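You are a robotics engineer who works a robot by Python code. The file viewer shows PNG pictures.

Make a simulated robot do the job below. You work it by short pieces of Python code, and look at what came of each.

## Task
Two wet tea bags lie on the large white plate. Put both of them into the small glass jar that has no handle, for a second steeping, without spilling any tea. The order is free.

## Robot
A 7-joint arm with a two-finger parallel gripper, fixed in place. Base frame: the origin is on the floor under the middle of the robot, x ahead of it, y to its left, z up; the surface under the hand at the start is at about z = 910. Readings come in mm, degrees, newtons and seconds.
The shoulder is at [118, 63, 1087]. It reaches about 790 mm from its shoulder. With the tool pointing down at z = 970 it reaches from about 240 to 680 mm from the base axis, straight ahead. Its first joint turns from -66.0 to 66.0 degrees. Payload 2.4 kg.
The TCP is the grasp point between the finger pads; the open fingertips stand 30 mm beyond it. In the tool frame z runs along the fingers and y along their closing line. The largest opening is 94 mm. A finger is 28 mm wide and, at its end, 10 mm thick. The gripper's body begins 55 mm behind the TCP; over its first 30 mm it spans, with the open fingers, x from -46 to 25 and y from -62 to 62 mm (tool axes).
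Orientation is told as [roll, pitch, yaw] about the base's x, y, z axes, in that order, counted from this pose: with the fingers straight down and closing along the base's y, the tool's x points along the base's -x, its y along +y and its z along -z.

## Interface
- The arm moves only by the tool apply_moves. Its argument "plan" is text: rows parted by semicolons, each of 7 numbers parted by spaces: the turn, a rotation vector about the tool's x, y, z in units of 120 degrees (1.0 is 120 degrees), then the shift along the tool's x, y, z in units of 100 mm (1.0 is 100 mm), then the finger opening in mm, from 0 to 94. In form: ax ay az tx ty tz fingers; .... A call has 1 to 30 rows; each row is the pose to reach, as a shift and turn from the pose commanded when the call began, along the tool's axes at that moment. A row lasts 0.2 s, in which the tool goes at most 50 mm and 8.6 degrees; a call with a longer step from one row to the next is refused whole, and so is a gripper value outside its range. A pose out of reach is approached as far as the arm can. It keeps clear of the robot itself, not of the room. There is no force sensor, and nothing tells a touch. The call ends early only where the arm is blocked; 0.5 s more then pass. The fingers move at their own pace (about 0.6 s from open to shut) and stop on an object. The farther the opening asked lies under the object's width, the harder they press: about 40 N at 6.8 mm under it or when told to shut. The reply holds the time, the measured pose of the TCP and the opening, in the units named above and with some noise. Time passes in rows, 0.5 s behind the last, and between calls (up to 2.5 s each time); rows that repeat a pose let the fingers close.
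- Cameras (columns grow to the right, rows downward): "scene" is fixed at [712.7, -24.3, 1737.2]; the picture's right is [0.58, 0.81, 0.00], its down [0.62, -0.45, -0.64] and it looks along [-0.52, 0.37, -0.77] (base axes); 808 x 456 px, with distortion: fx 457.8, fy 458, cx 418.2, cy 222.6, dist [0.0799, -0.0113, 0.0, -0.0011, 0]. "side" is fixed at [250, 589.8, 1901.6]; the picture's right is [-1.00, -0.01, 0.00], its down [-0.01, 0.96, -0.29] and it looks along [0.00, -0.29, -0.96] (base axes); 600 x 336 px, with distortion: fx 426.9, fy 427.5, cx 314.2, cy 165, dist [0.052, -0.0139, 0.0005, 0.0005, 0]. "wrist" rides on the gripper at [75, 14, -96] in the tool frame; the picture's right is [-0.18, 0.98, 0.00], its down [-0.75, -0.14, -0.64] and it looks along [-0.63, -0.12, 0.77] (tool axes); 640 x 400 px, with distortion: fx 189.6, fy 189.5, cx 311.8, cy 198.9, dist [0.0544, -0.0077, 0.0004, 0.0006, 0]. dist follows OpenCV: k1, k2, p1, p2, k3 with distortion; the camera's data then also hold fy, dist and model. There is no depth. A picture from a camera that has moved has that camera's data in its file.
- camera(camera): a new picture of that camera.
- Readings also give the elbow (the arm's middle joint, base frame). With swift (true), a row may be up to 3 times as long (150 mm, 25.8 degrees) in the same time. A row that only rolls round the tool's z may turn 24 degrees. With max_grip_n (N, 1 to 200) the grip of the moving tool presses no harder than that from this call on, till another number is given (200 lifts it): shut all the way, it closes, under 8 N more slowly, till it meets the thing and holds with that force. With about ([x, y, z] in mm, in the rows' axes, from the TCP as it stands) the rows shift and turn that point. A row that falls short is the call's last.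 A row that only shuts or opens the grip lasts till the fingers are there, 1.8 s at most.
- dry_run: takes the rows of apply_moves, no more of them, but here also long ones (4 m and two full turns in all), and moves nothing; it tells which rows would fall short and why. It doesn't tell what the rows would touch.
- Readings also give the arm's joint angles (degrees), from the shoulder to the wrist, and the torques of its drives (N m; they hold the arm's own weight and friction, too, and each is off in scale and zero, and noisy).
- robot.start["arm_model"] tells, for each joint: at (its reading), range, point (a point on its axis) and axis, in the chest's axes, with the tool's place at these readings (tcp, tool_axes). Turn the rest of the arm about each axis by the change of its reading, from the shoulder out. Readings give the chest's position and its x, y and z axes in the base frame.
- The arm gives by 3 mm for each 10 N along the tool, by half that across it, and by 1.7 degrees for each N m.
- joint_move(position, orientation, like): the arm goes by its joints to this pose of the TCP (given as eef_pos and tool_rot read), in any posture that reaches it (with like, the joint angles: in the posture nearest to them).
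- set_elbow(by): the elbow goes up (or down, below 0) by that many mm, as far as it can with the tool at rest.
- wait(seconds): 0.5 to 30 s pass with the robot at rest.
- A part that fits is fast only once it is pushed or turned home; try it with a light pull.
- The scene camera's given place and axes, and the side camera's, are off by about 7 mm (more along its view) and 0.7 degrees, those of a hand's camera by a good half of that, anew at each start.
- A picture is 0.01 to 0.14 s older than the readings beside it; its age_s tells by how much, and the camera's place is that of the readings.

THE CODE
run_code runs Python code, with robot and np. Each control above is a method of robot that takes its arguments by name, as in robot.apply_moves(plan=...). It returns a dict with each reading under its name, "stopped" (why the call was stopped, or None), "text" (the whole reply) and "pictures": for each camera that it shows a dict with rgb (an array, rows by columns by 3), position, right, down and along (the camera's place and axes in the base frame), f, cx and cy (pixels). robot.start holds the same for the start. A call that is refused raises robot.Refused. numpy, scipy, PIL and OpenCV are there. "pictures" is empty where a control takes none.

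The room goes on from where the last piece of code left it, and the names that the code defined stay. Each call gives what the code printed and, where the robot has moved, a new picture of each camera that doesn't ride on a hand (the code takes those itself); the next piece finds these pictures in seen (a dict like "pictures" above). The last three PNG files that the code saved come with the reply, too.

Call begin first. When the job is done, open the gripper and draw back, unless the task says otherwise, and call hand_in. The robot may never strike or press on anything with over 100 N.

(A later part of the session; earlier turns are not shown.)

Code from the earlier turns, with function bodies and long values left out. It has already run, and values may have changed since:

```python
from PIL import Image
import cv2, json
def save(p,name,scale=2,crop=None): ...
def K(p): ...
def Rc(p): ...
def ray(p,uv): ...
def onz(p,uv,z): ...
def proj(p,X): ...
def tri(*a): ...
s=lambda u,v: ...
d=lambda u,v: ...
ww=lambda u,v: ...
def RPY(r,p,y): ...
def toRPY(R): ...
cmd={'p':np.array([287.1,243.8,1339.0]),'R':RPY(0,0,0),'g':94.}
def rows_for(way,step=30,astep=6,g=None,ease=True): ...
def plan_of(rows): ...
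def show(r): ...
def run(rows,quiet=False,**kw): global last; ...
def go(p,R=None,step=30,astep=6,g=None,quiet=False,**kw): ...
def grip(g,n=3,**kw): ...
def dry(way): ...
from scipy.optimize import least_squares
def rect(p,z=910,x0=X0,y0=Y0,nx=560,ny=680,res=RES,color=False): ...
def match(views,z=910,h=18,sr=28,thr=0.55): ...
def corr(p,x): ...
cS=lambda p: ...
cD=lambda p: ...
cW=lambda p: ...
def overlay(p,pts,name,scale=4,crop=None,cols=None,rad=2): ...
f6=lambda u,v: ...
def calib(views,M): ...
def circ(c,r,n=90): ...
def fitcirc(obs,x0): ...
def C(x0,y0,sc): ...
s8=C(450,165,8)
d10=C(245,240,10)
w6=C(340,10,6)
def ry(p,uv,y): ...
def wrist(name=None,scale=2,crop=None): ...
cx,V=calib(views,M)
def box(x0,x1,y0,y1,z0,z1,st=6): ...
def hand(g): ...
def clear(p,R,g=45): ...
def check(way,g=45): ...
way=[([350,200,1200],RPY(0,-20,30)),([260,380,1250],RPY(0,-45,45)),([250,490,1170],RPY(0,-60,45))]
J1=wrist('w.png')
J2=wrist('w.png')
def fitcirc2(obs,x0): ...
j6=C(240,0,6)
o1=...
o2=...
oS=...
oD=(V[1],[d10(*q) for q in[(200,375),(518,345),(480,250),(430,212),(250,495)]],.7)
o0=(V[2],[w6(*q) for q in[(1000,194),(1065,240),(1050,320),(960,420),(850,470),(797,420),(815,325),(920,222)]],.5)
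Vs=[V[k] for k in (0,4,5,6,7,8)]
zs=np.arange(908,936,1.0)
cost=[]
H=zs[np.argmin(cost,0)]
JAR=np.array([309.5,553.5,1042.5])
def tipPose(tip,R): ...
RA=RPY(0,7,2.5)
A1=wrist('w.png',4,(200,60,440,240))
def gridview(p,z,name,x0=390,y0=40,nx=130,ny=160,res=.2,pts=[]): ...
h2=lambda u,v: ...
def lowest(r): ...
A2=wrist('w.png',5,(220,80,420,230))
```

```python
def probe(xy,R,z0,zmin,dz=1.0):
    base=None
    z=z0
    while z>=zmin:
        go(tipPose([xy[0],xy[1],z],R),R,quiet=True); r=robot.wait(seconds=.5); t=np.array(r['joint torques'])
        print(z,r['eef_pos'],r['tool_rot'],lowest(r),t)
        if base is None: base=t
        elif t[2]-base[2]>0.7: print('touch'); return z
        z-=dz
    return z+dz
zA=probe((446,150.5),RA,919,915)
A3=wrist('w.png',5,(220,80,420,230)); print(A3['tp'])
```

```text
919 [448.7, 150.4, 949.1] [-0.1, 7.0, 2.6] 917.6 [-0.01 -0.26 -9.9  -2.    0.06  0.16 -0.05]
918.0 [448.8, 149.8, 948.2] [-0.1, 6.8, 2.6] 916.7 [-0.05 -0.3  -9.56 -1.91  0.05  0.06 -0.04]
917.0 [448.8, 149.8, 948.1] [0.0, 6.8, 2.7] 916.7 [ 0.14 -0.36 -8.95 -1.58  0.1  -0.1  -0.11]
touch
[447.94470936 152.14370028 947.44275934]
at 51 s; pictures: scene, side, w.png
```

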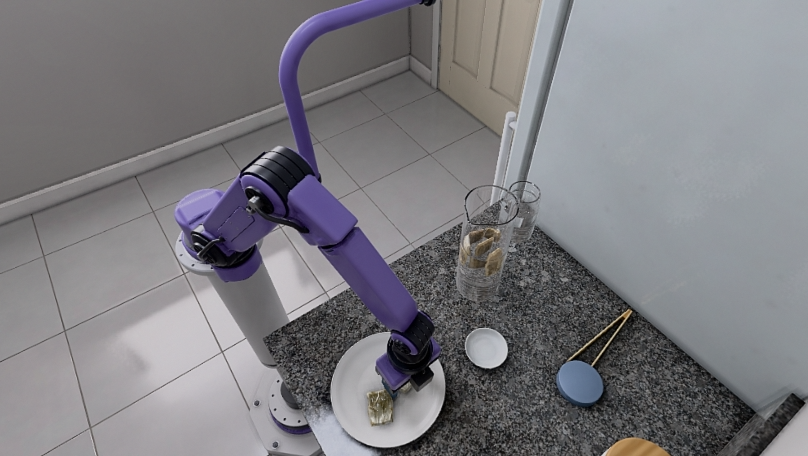

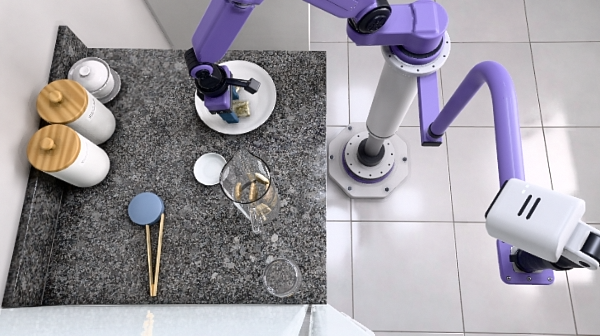

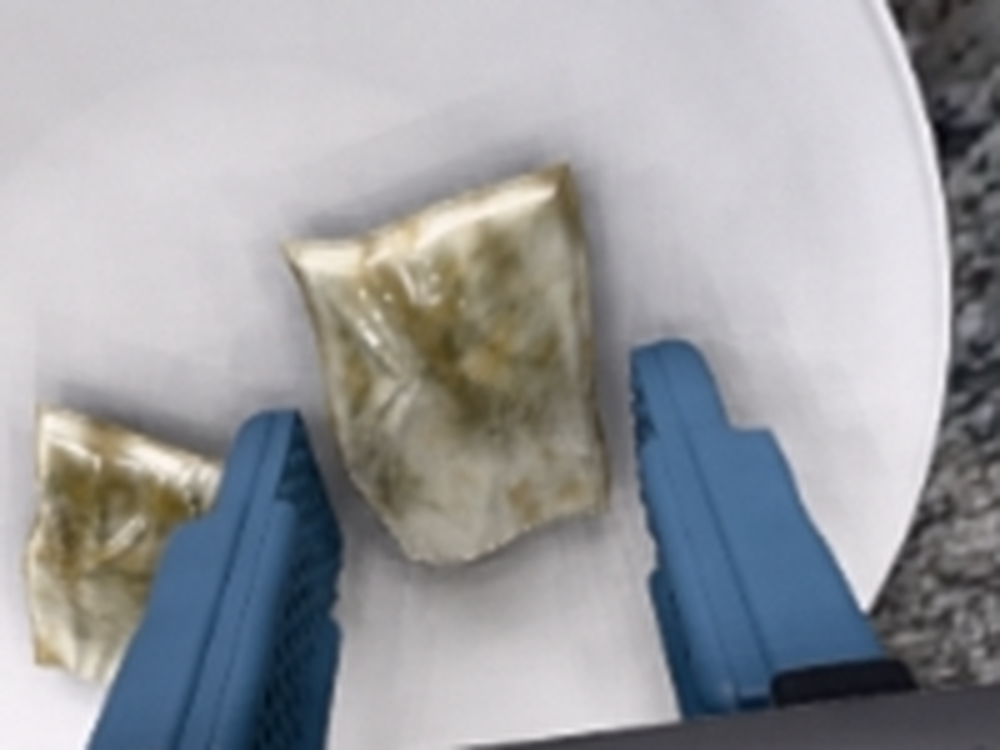

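```python
go(tipPose([446,150.5,920],RA),RA,quiet=True)
RA=RPY(0,2,2.5)
go(tipPose([445,150.5,920],RA),RA,astep=2,quiet=True)
go(tipPose([445,150.3,917.7],RA),RA,quiet=True); r=robot.wait(seconds=.5); show(r); print(lowest(r))
r=grip(34,n=8,max_grip_n=3); r=robot.wait(seconds=1); show(r)
A4=wrist('w.png',5,(220,80,420,230))
```

```text
t 53.9 pos [446.7, 151.0, 947.8] rot [-0.4, 2.2, 2.6] w 51.8 stopped None | cmd [446.  150.3 947.7] [-0.   2.   2.5] 
   q [-2.5, -22.2, 32.3, 113.1, 0.8, 36.6, 21.4] tau [0.09, -0.25, -9.65, -1.84, 0.03, 0.05, -0.05] elbow [295.8, 79.2, 1351.1]
917.1
t 57.5 pos [446.5, 150.5, 947.9] rot [0.2, 1.6, 2.6] w 34.1 stopped None | cmd [446.  150.3 947.7] [-0.   2.   2.5] 
   q [-2.3, -22.3, 32.1, 113.6, 1.2, 35.9, 20.9] tau [0.04, -0.35, -9.6, -1.94, 0.02, 0.04, -0.06] elbow [297.0, 80.2, 1353.5]
t 58.5 pos [446.5, 150.5, 947.9] rot [0.2, 1.6, 2.6] w 34.1 stopped None | cmd [446.  150.3 947.7] [-0.   2.   2.5] 
   q [-2.3, -22.3, 32.1, 113.6, 1.2, 35.9, 20.9] tau [0.1, -0.27, -9.48, -1.92, 0.06, 0.06, -0.05] elbow [297.0, 80.2, 1353.5]
at 59 s; pictures: scene, side, w.png
```

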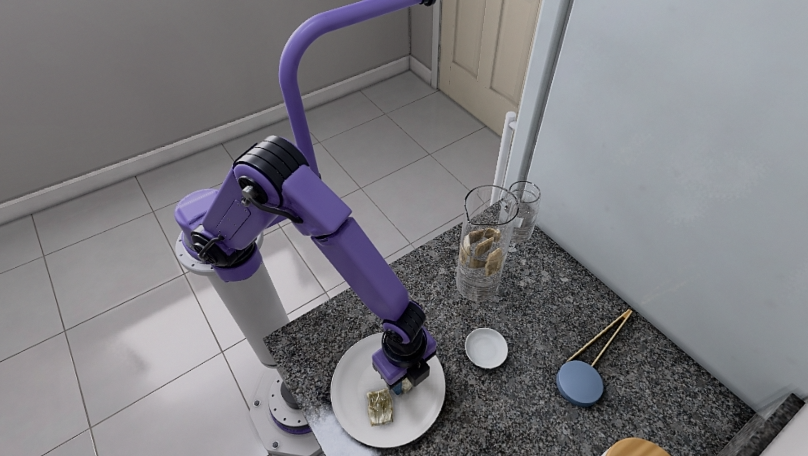

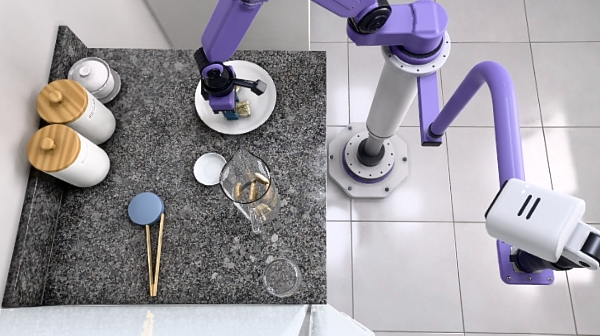

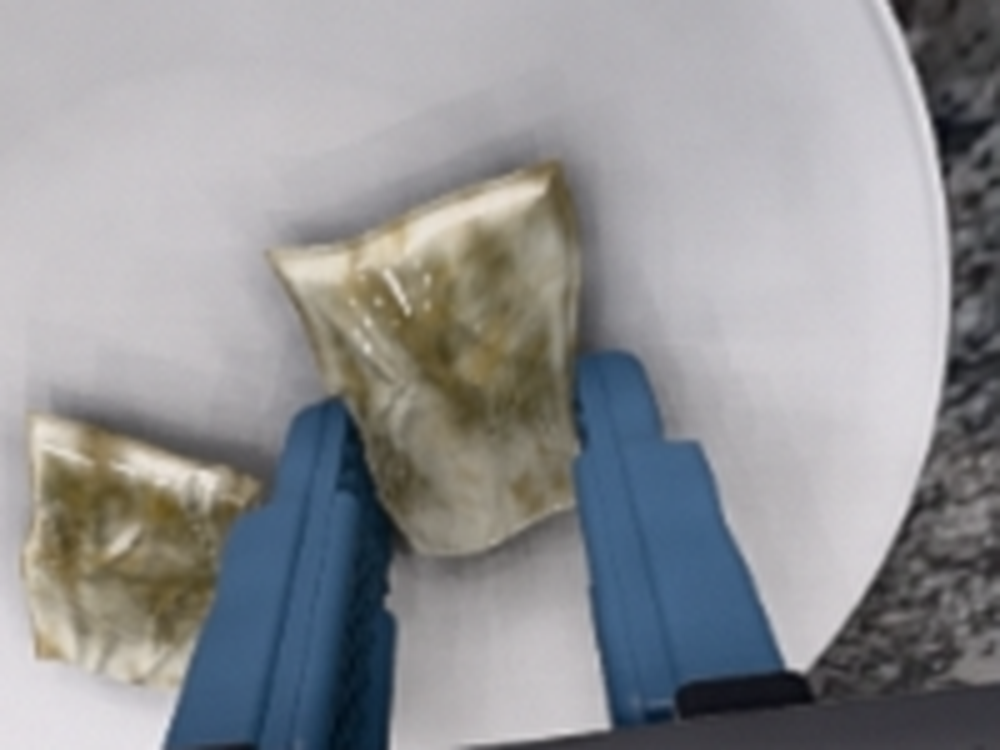

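```python
r=grip(25,n=4,max_grip_n=3); r=robot.wait(seconds=.5); show(r)
A5=wrist('w.png',5,(220,80,420,230))
```

```text
t 60.5 pos [446.5, 150.5, 947.8] rot [0.2, 1.6, 2.6] w 24.7 stopped None | cmd [446.  150.3 947.7] [-0.   2.   2.5] 
   q [-2.3, -22.3, 32.1, 113.6, 1.2, 35.9, 20.9] tau [0.0, -0.21, -9.58, -2.02, 0.03, 0.04, -0.05] elbow [297.0, 80.2, 1353.5]
t 61.0 pos [446.5, 150.5, 947.8] rot [0.2, 1.6, 2.6] w 24.7 stopped None | cmd [446.  150.3 947.7] [-0.   2.   2.5] 
   q [-2.3, -22.3, 32.1, 113.6, 1.2, 35.9, 20.9] tau [-0.01, -0.33, -9.58, -1.89, 0.03, 0.04, -0.06] elbow [297.0, 80.2, 1353.5]
at 61 s; pictures: scene, side, w.png
```

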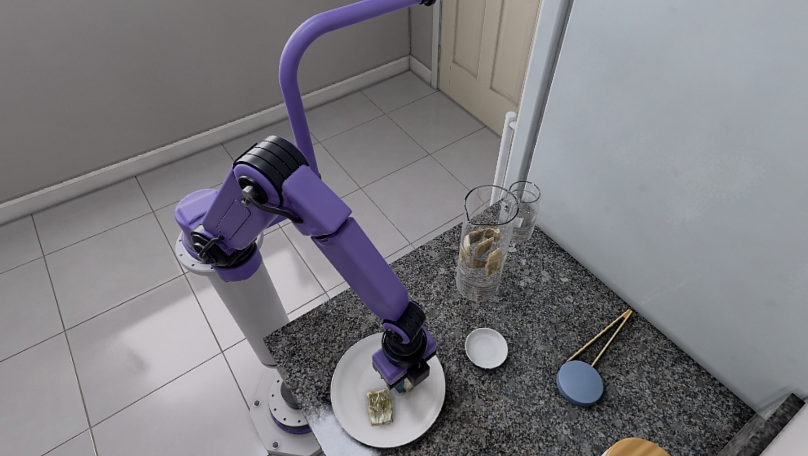

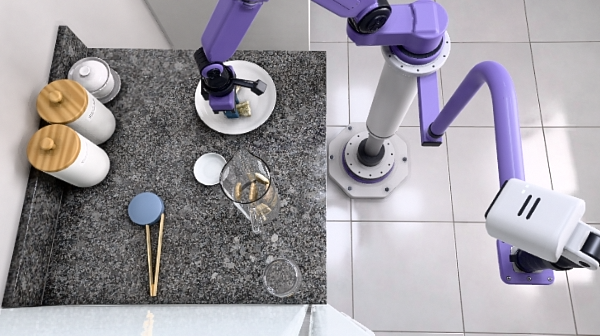

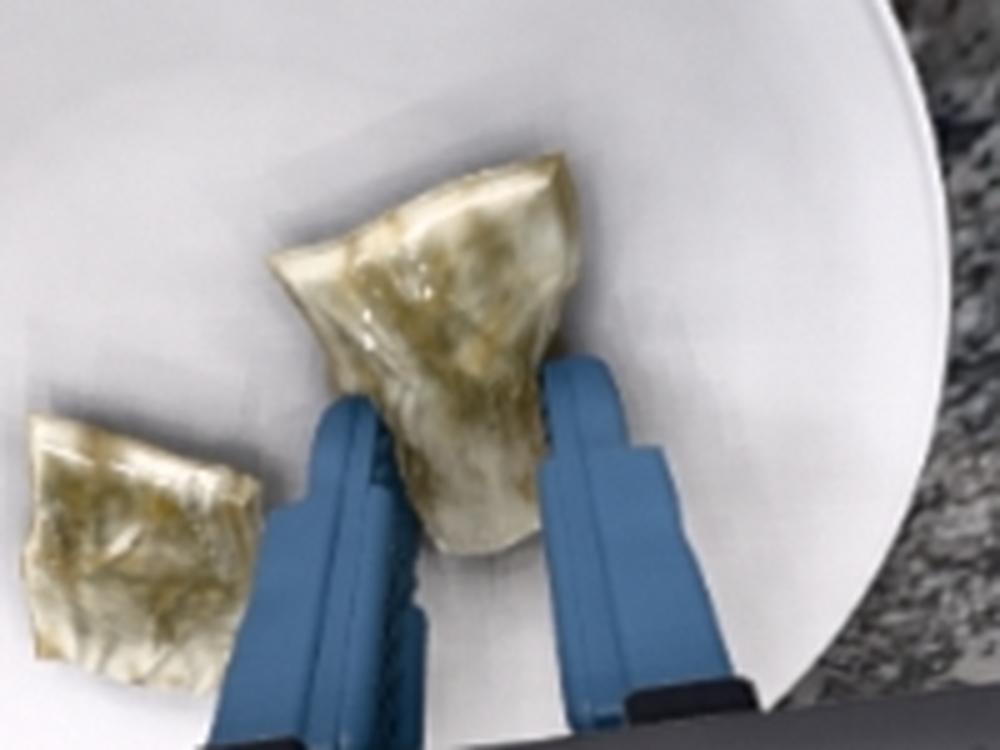

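```python
r=grip(21,n=3,max_grip_n=3)
go(cmd['p']+[0,0,25],step=5); r=robot.wait(seconds=1); 
A6=wrist('w.png',5,(220,80,420,230))
```

```text
t 62.2 pos [446.5, 150.5, 947.8] rot [0.2, 1.6, 2.6] w 20.6 stopped None | cmd [446.  150.3 947.7] [-0.   2.   2.5] 
   q [-2.3, -22.3, 32.1, 113.6, 1.2, 35.9, 20.9] tau [-0.05, -0.2, -9.55, -1.93, 0.04, 0.05, -0.05] elbow [297.0, 80.2, 1353.5]
t 63.9 pos [445.6, 149.1, 971.7] rot [0.1, 1.8, 2.6] w 20.6 stopped None | cmd [446.  150.3 972.7] [-0.   2.   2.5] 
   q [-2.3, -22.1, 28.2, 113.2, 1.1, 40.1, 20.8] tau [0.2, -0.17, -9.28, -2.17, 0.04, 0.06, -0.1] elbow [279.7, 73.6, 1368.3]
at 65 s; pictures: scene, side, w.png
```

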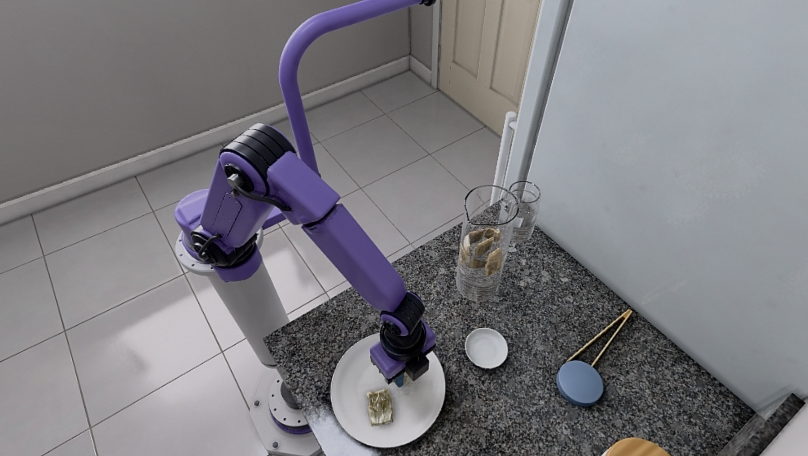

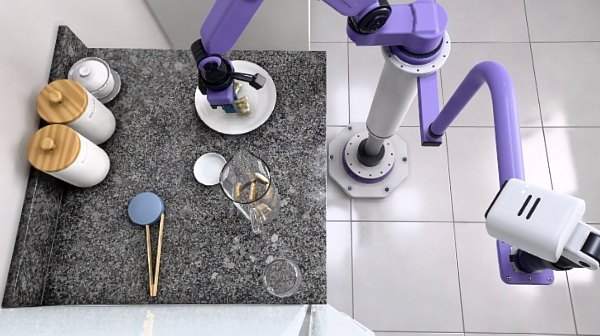

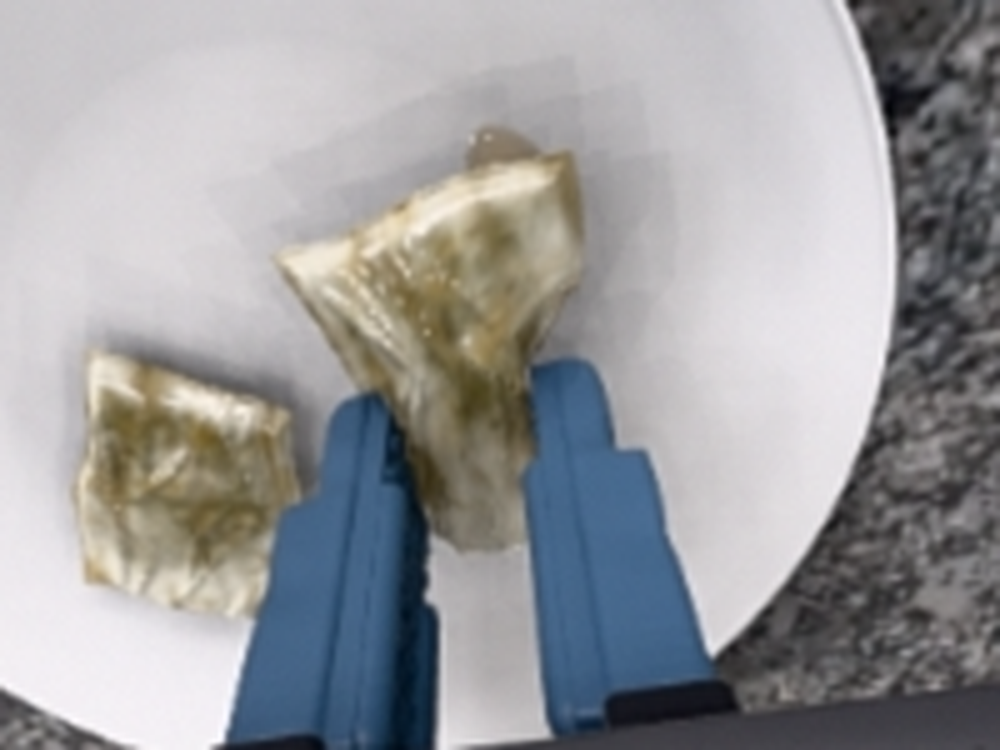

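```python
go(cmd['p']+[12,-3,15],step=5,quiet=True)
fr=[]
for i in range(6):
    r=robot.wait(seconds=2); fr.append(wrist())
def strip(fr,name,crop=(260,70,380,200),sc=4,ncol=3):
    ims=[np.array(Image.fromarray(p['rgb']).crop(crop).resize(((crop[2]-crop[0])*sc,(crop[3]-crop[1])*sc),Image.LANCZOS)) for p in fr]
    while len(ims)%ncol: ims.append(ims[0]*0)
    Image.fromarray(np.vstack([np.hstack(ims[i:i+ncol]) for i in range(0,len(ims),ncol)])).save(name)
strip(fr,'w.png'); show(r)
```

```text
t 81.1 pos [456.6, 145.9, 988.6] rot [0.0, 1.8, 2.5] w 20.6 stopped None | cmd [458.  147.3 987.7] [-0.   2.   2.5] 
   q [-1.9, -21.2, 27.3, 110.2, 1.0, 44.1, 19.8] tau [0.02, -0.28, -9.44, -2.33, 0.06, 0.05, -0.06] elbow [281.5, 65.9, 1366.7]
at 81 s; pictures: scene, side, w.png
```

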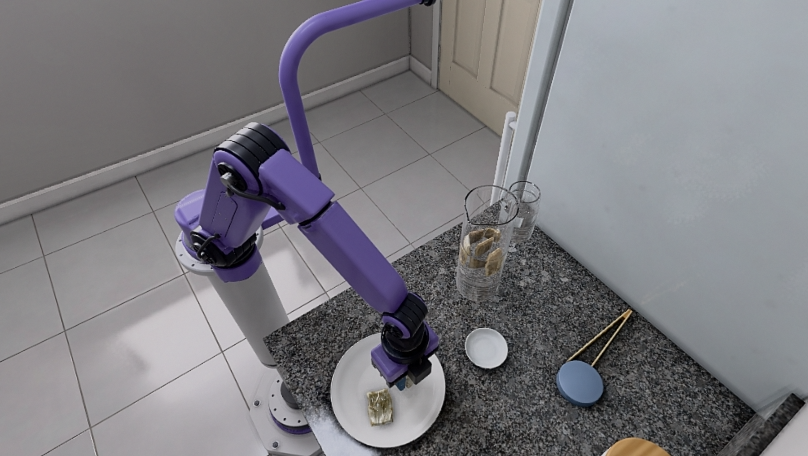

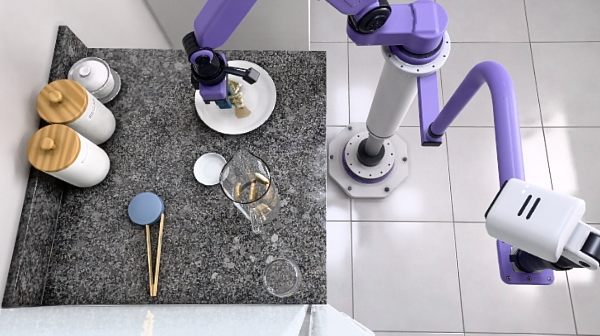

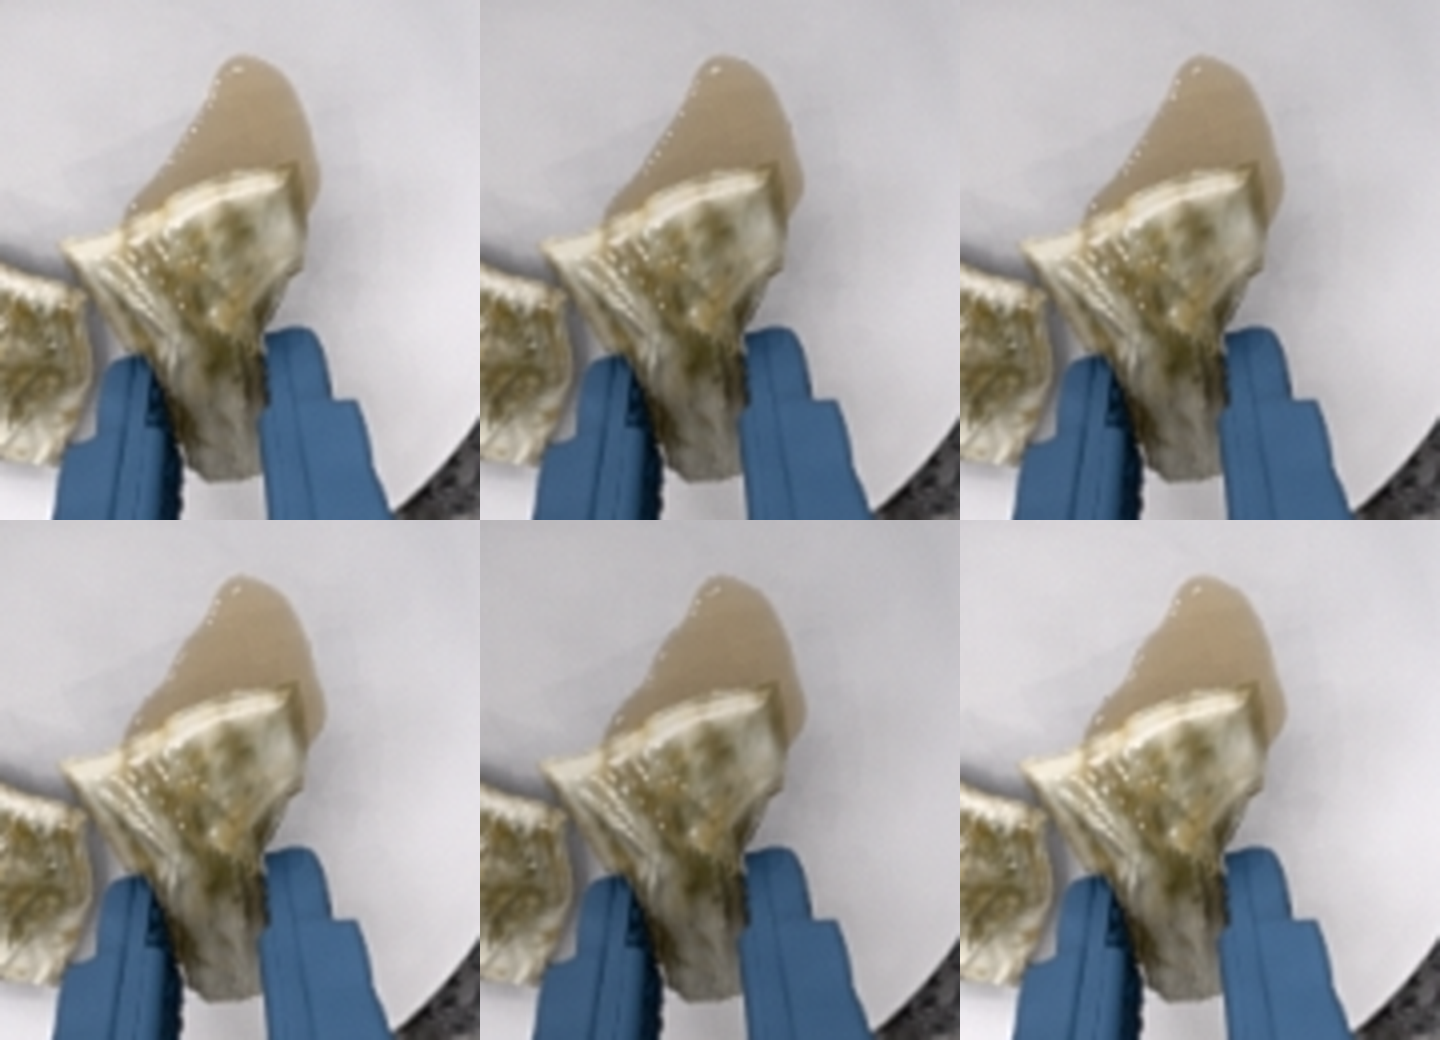

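```python
def pud(p):
    im=p['rgb'][70:125,280:350].astype(float); b=im[...,2]/im[...,0]; bg=np.median(b[:10,:10])
    return round(float(((bg-b)>0.12).sum()))
print([pud(p) for p in fr])
fr2=[]
for i in range(6):
    r=robot.wait(seconds=5); fr2.append(wrist())
print([pud(p) for p in fr2]); strip(fr2,'w.png')
save(robot.camera(camera='side')['pictures']['side'],'d.png',8,(185,50,290,140))
```

```text
[1203, 1228, 1230, 1258, 1264, 1263]
[1263, 1261, 1262, 1267, 1264, 1261]
at 111 s; pictures: scene, side, w.png, d.png
```

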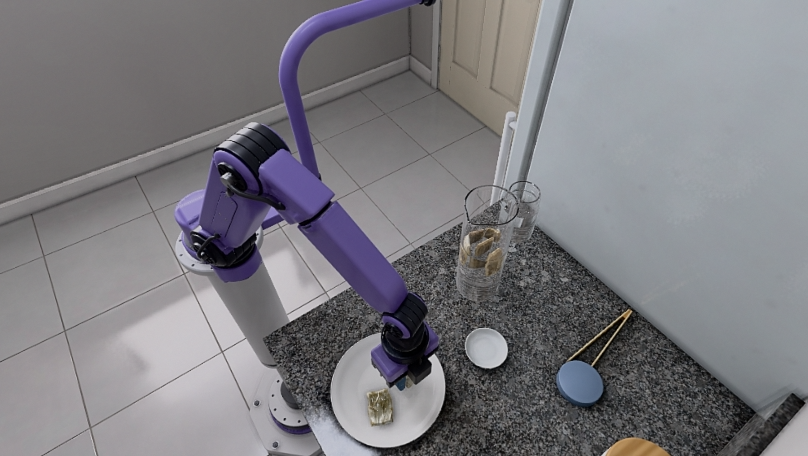

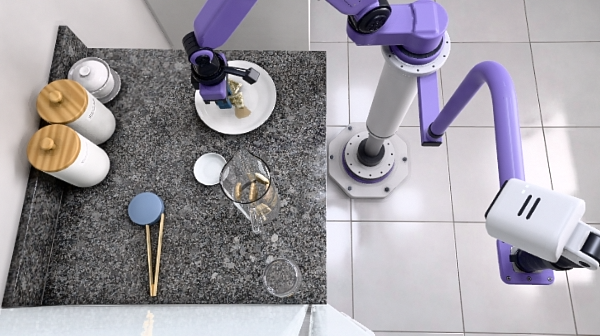

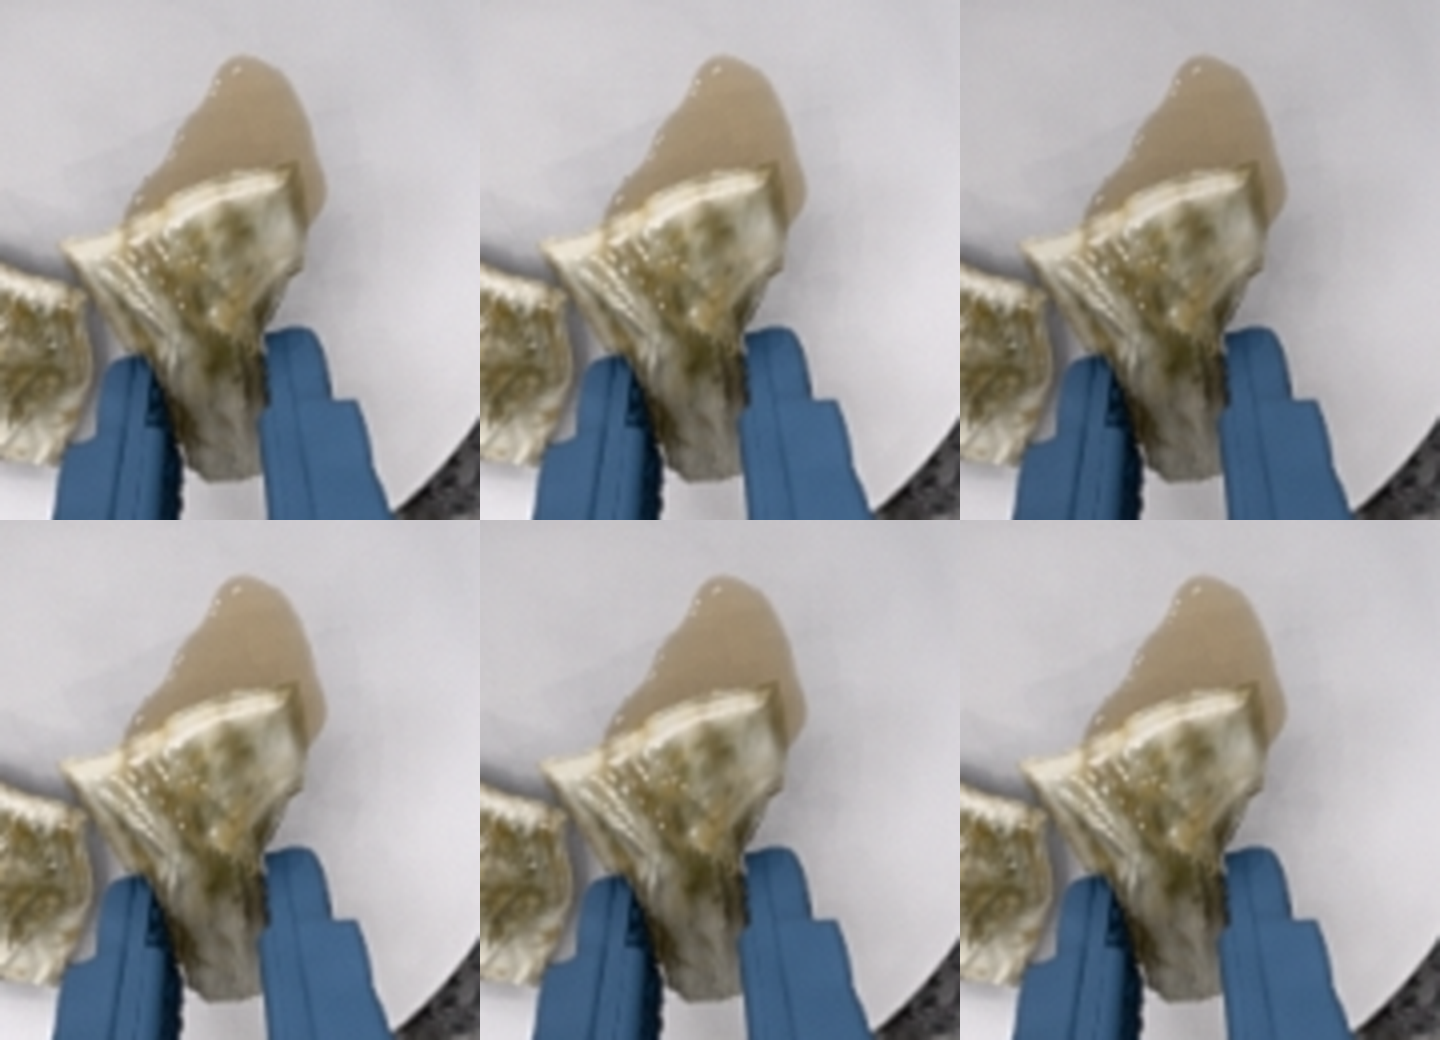

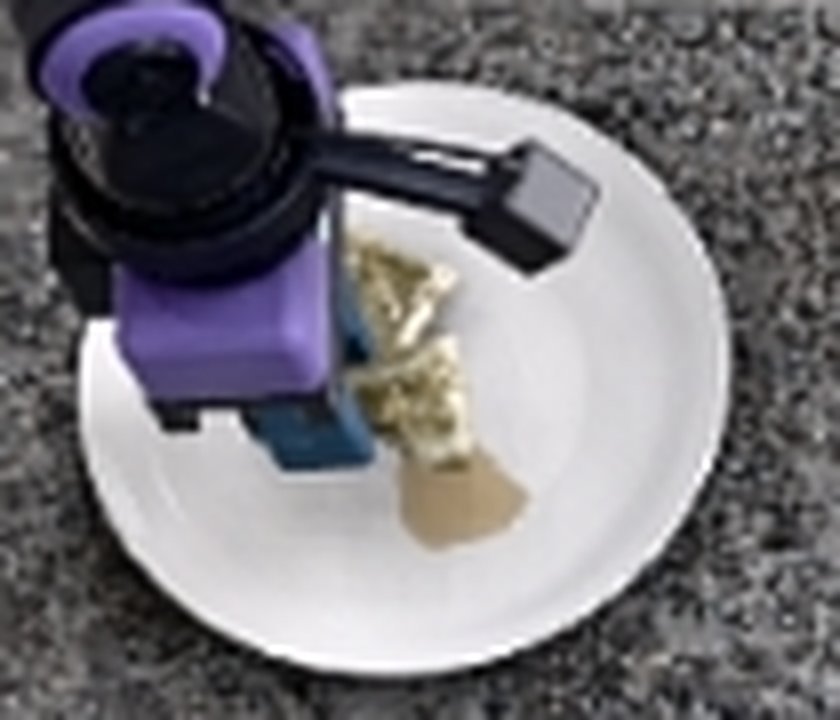

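```python
RJ=RPY(0,-60,42)
wayT=[(tipPose([450,135,1010],RPY(0,-20,35)),RPY(0,-20,35)),(tipPose([435,135,1040],RJ),RJ)]
wayC=[([330,240,1170],RJ),([255,380,1220],RJ),([250,490,1170],RJ),([280,522,1120],RPY(0,-63,42))]
check(wayT+wayC,21); r=dry(wayT+wayC)
if 'every row' in r['text']:
    go(*wayT[0],step=12,astep=4); go(*wayT[1],step=12,astep=4)
    fr=[]
    for i in range(3):
        r=robot.wait(seconds=5); fr.append(wrist())
    strip(fr,'w.png',(260,50,380,200))
    save(robot.camera(camera='side')['pictures']['side'],'d.png',8,(185,30,310,140))
    save(robot.camera(camera='scene')['pictures']['scene'],'s.png',6,(310,280,470,456))
```

```text
{'pit': (39, 'fing', [278.0, 337.0, 1205.0]), 'fridge': (45, 'fing', [280.0, 522.0, 1120.0]), 'jar': (51, 'fing', [280.0, 522.0, 1120.0]), 'table': (49, 'fing', [458.0, 147.0, 989.0])}
would fall short: row 3, 4, 5, 6 (row 3: joint 1, 4 at its end (1 is at the shoulder); short by 81.0 mm and 0.0 degrees; another posture of the arm reaches the last pose)
at 111 s; pictures: scene, side
```

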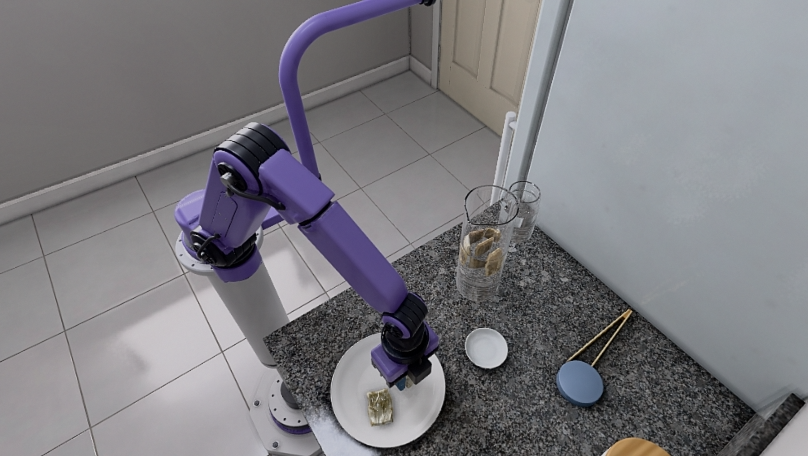

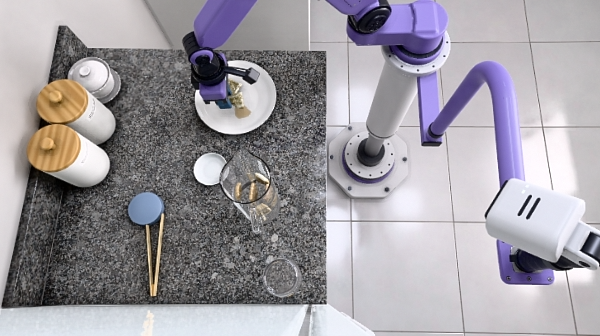

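```python
RT=RPY(0,-55,35)
wayT=[(tipPose([450,135,1010],RPY(0,-20,30)),RPY(0,-20,30)),(tipPose([445,135,1040],RT),RT)]
wayC=[way[0],way[1],([250,490,1170],RPY(0,-55,42)),([280,522,1120],RPY(0,-63,42))]
check(wayT+wayT[:1]+wayC,21); r=dry(wayT+wayT[:1]+wayC)
if 'every row' in r['text']:
    go(*wayT[0],step=12,astep=4); go(*wayT[1],step=12,astep=3)
    fr=[]
    for i in range(3):
        r=robot.wait(seconds=5); fr.append(wrist())
    strip(fr,'w.png',(250,0,390,200),3)
    save(robot.camera(camera='side')['pictures']['side'],'d.png',8,(185,30,310,140))
    save(robot.camera(camera='scene')['pictures']['scene'],'s.png',6,(310,280,470,456))
```

```text
{'pit': (48, 'body', [280.0, 522.0, 1120.0]), 'fridge': (45, 'fing', [280.0, 522.0, 1120.0]), 'jar': (51, 'fing', [280.0, 522.0, 1120.0]), 'table': (49, 'fing', [458.0, 147.0, 989.0])}
every row is in reach
t 113.9 pos [441.3, 129.0, 1038.2] rot [-0.1, -20.2, 30.0] w 20.6 stopped None | cmd [ 441.1  129.9 1038.2] [ -0. -20.  30.] 
   q [7.7, -32.1, 8.8, 128.3, 4.8, 22.9, -9.7] tau [-0.22, -0.3, -6.66, -2.67, 0.07, -0.34, -0.01] elbow [196.3, 13.2, 1405.2]
t 117.6 pos [424.4, 120.6, 1056.3] rot [0.2, -55.1, 35.0] w 20.6 stopped None | cmd [ 424.9  120.9 1057.2] [ -0. -55.  35.] 
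   q [58.4, -90.9, 16.5, 134.2, -5.1, -25.9, 3.1] tau [0.09, 0.11, -8.37, -2.69, -0.05, -0.87, 0.02] elbow [159.7, -58.3, 1392.9]
at 133 s; pictures: scene, side, w.png, d.png, s.png
```

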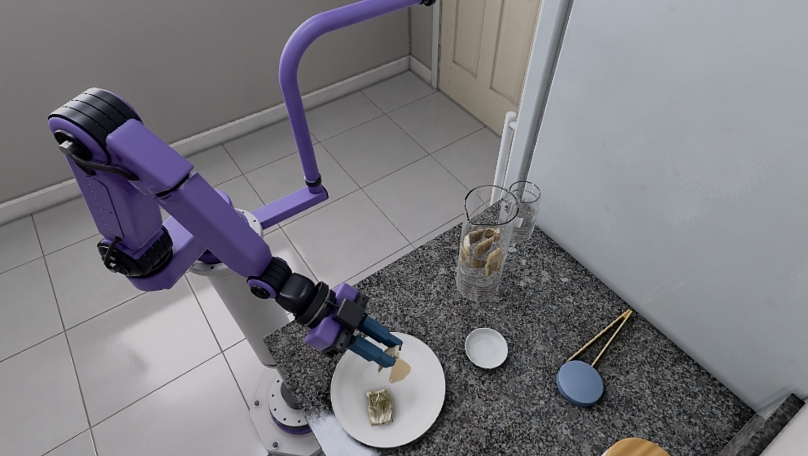

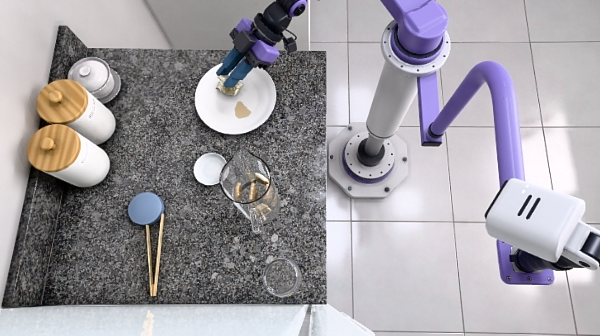

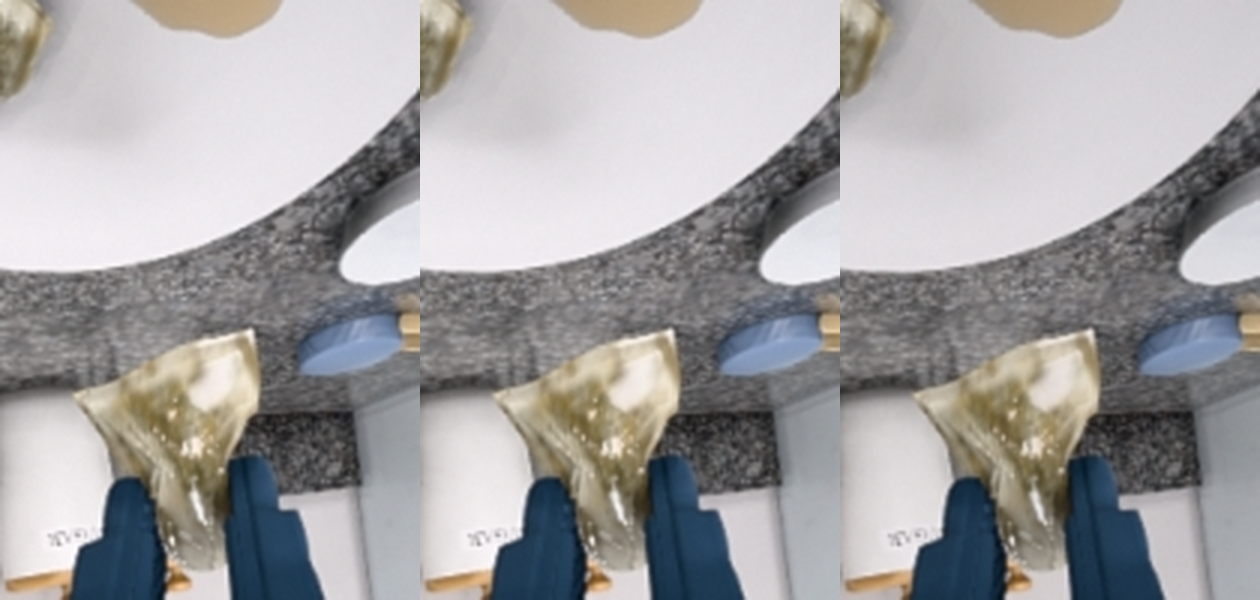

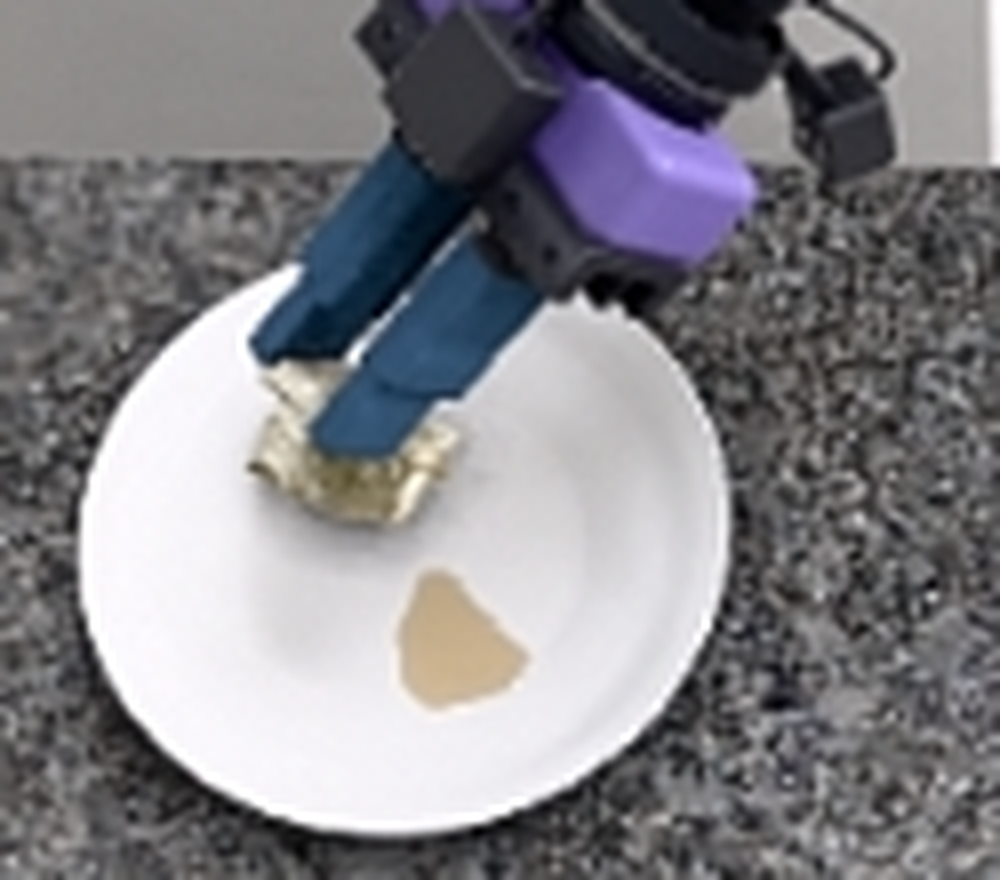

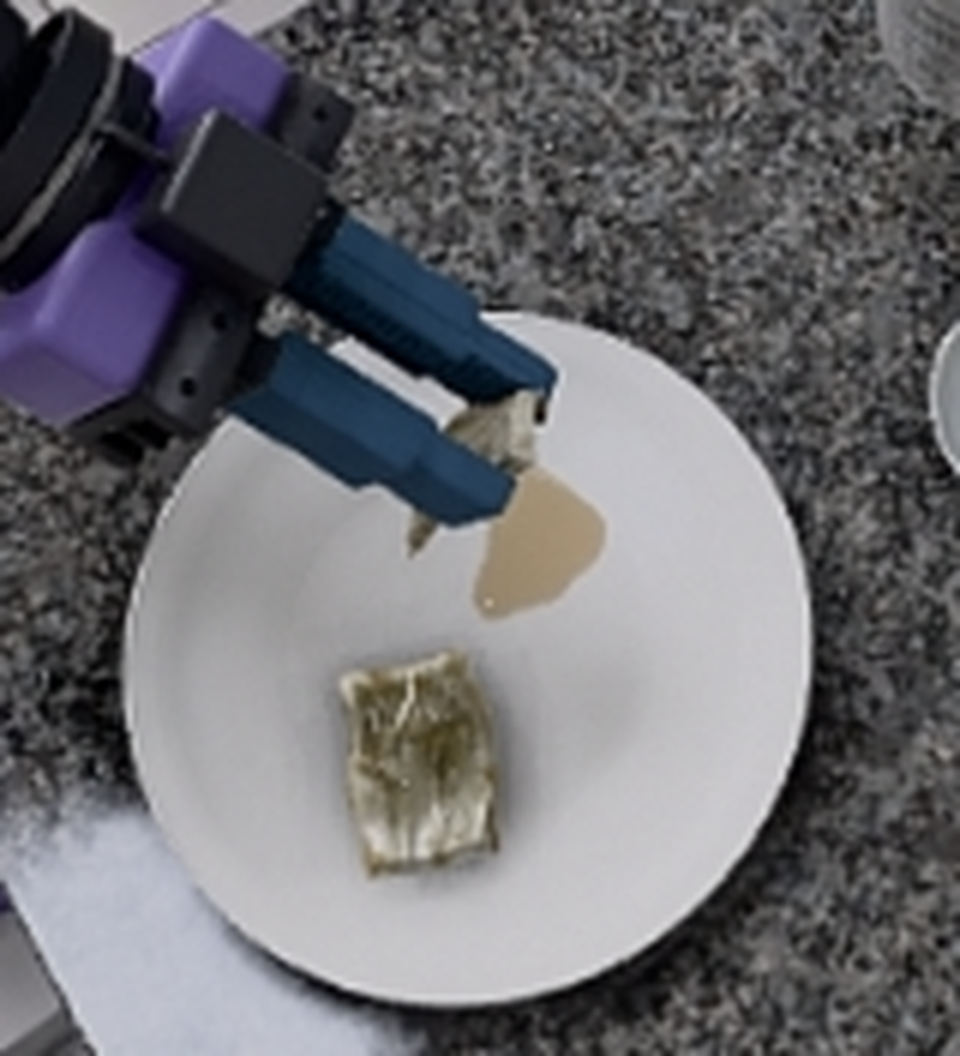

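```python
Sn=cS(seen['scene']); p=fr[-1]
X,e=tri((Sn,C(310,280,6)(410,555)),(cW(p),C(250,0,3)(75,397))); print(X,e,'tool',(p['tR'].T@(X-p['tp'])).round(1))
r=dry(wayT[:1]+wayC)
if 'every row' in r['text']:
    go(*wayT[0],step=12,astep=3)
    r=dry(wayC)
    if 'every row' in r['text']:
        fr=[]
        go(*wayC[0],step=20,astep=4); fr.append(wrist())
        go(*wayC[1],step=20,astep=4); fr.append(wrist())
        strip(fr,'w.png',(250,70,390,200),3,2); dry(wayC[2:]+[([295,540,1068],RPY(0,-65,42))])
```

```text
[ 442.1  104.7 1009.6] [0.1, 0.1] tool [ 35.8 -23.1  32.2]
every row is in reach
t 136.3 pos [440.7, 129.9, 1038.7] rot [-0.2, -20.0, 30.2] w 20.6 stopped None | cmd [ 441.1  129.9 1038.2] [ -0. -20.  30.] 
   q [34.2, -66.6, 16.5, 117.1, -2.0, 26.4, 3.9] tau [-0.04, 0.3, -8.2, -2.82, -0.1, -0.28, 0.01] elbow [202.5, -18.9, 1391.7]
every row is in reach
t 139.5 pos [350.7, 197.7, 1199.0] rot [-0.2, -19.9, 30.3] w 20.6 stopped None | cmd [ 350.  200. 1200.] [ -0. -20.  30.] 
   q [20.0, -71.7, -5.2, 106.7, -8.4, 60.2, 24.4] tau [-0.03, -0.19, -5.69, -3.59, -0.03, -0.25, -0.11] elbow [127.1, -47.6, 1412.7]
t 142.8 pos [260.7, 379.0, 1251.9] rot [-0.3, -45.0, 44.9] w 20.6 stopped None | cmd [ 260.  380. 1250.] [ -0. -45.  45.] 
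   q [-2.8, -81.6, -3.9, 104.0, -37.0, 48.9, 56.7] tau [0.29, -0.11, -6.74, -3.44, -0.46, -0.55, -0.12] elbow [133.4, 12.9, 1411.4]
every row is in reach
at 143 s; pictures: scene, side, w.png
```

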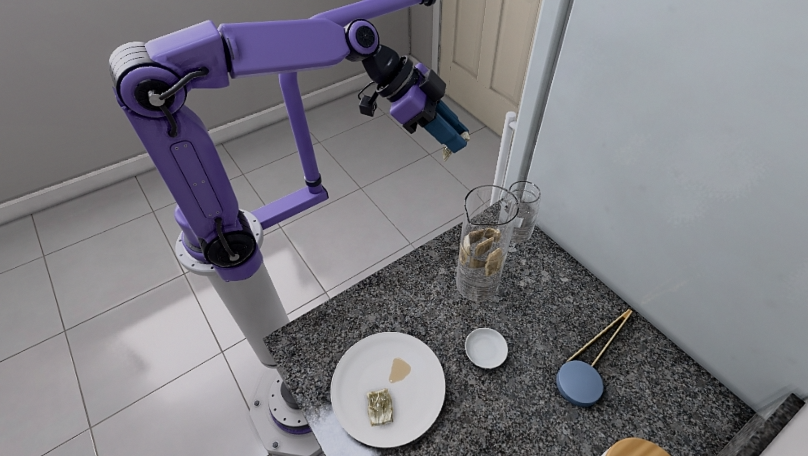

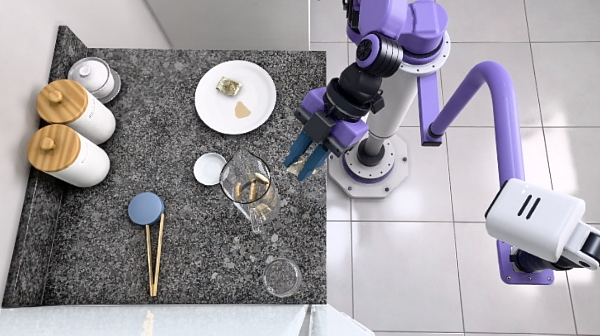

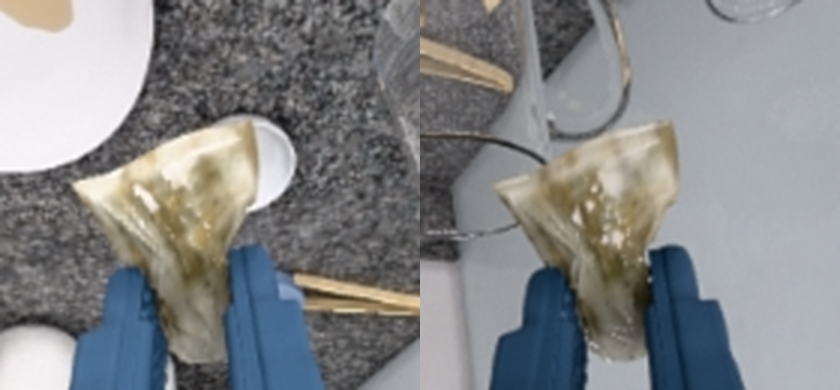

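```python
go(*wayC[2],step=15,astep=4)
RJ=RPY(0,-65,42)
BAG=np.array([15,-1,27.])   # middle of the held bag, tool frame
def over(h,dxy=(0,0),R=None):
    R=RJ if R is None else R
    return JAR+np.array([dxy[0],dxy[1],h])-R@BAG
print(over(45),clear(over(45),RJ,21),over(5),clear(over(5),RJ,45))
go(over(45),RJ,step=12,astep=3); show(robot.wait(seconds=1))
B1=wrist(); overlay(cW(B1),[proj(cW(B1),circ(JAR,30.5,40))],'w.png',6,(240,40,400,200))
Dn=cD(robot.camera(camera='side')['pictures']['side']); overlay(Dn,[proj(Dn,circ(JAR,30.5,24))],'d.png',10,(245,235,335,315))
Sn=cS(robot.camera(camera='scene')['pictures']['scene']); overlay(Sn,[proj(Sn,circ(JAR,30.5,24))],'s.png',9,(460,145,560,245))
```

```text
t 145.8 pos [249.9, 489.1, 1171.0] rot [0.4, -54.7, 41.9] w 20.6 stopped None | cmd [ 250.  490. 1170.] [ -0. -55.  42.] 
   q [-9.5, -80.8, 16.9, 102.0, -68.2, 40.8, 95.1] tau [-0.01, -0.22, -9.32, -3.41, -0.59, 0.02, -0.08] elbow [133.9, 128.5, 1386.7]
[ 295.35688357  542.1111135  1112.50530987] {'pit': (34, 'body'), 'fridge': (25, 'fing'), 'jar': (45, 'fing'), 'table': (137, 'cam')} [ 295.35688357  542.1111135  1072.50530987] {'pit': (25, 'body'), 'fridge': (16, 'fing'), 'jar': (5, 'fing'), 'table': (97, 'cam')}
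t 148.4 pos [295.1, 540.2, 1112.1] rot [0.3, -64.9, 41.5] w 20.6 stopped None | cmd [ 295.4  542.1 1112.5] [ -0. -65.  42.] 
   q [0.0, -86.2, 36.1, 91.5, -95.3, 39.4, 119.5] tau [0.22, -0.55, -11.99, -3.39, -0.71, 0.43, 0.02] elbow [148.6, 193.5, 1339.3]
t 149.4 pos [294.8, 540.2, 1112.2] rot [0.5, -64.9, 41.6] w 20.6 stopped None | cmd [ 295.4  542.1 1112.5] [ -0. -65.  42.] 
   q [0.0, -86.2, 36.1, 91.5, -95.3, 39.4, 119.4] tau [0.04, -0.25, -12.11, -3.34, -0.6, 0.51, -0.06] elbow [148.6, 193.5, 1339.3]
at 149 s; pictures: scene, side, w.png, d.png, s.png
```

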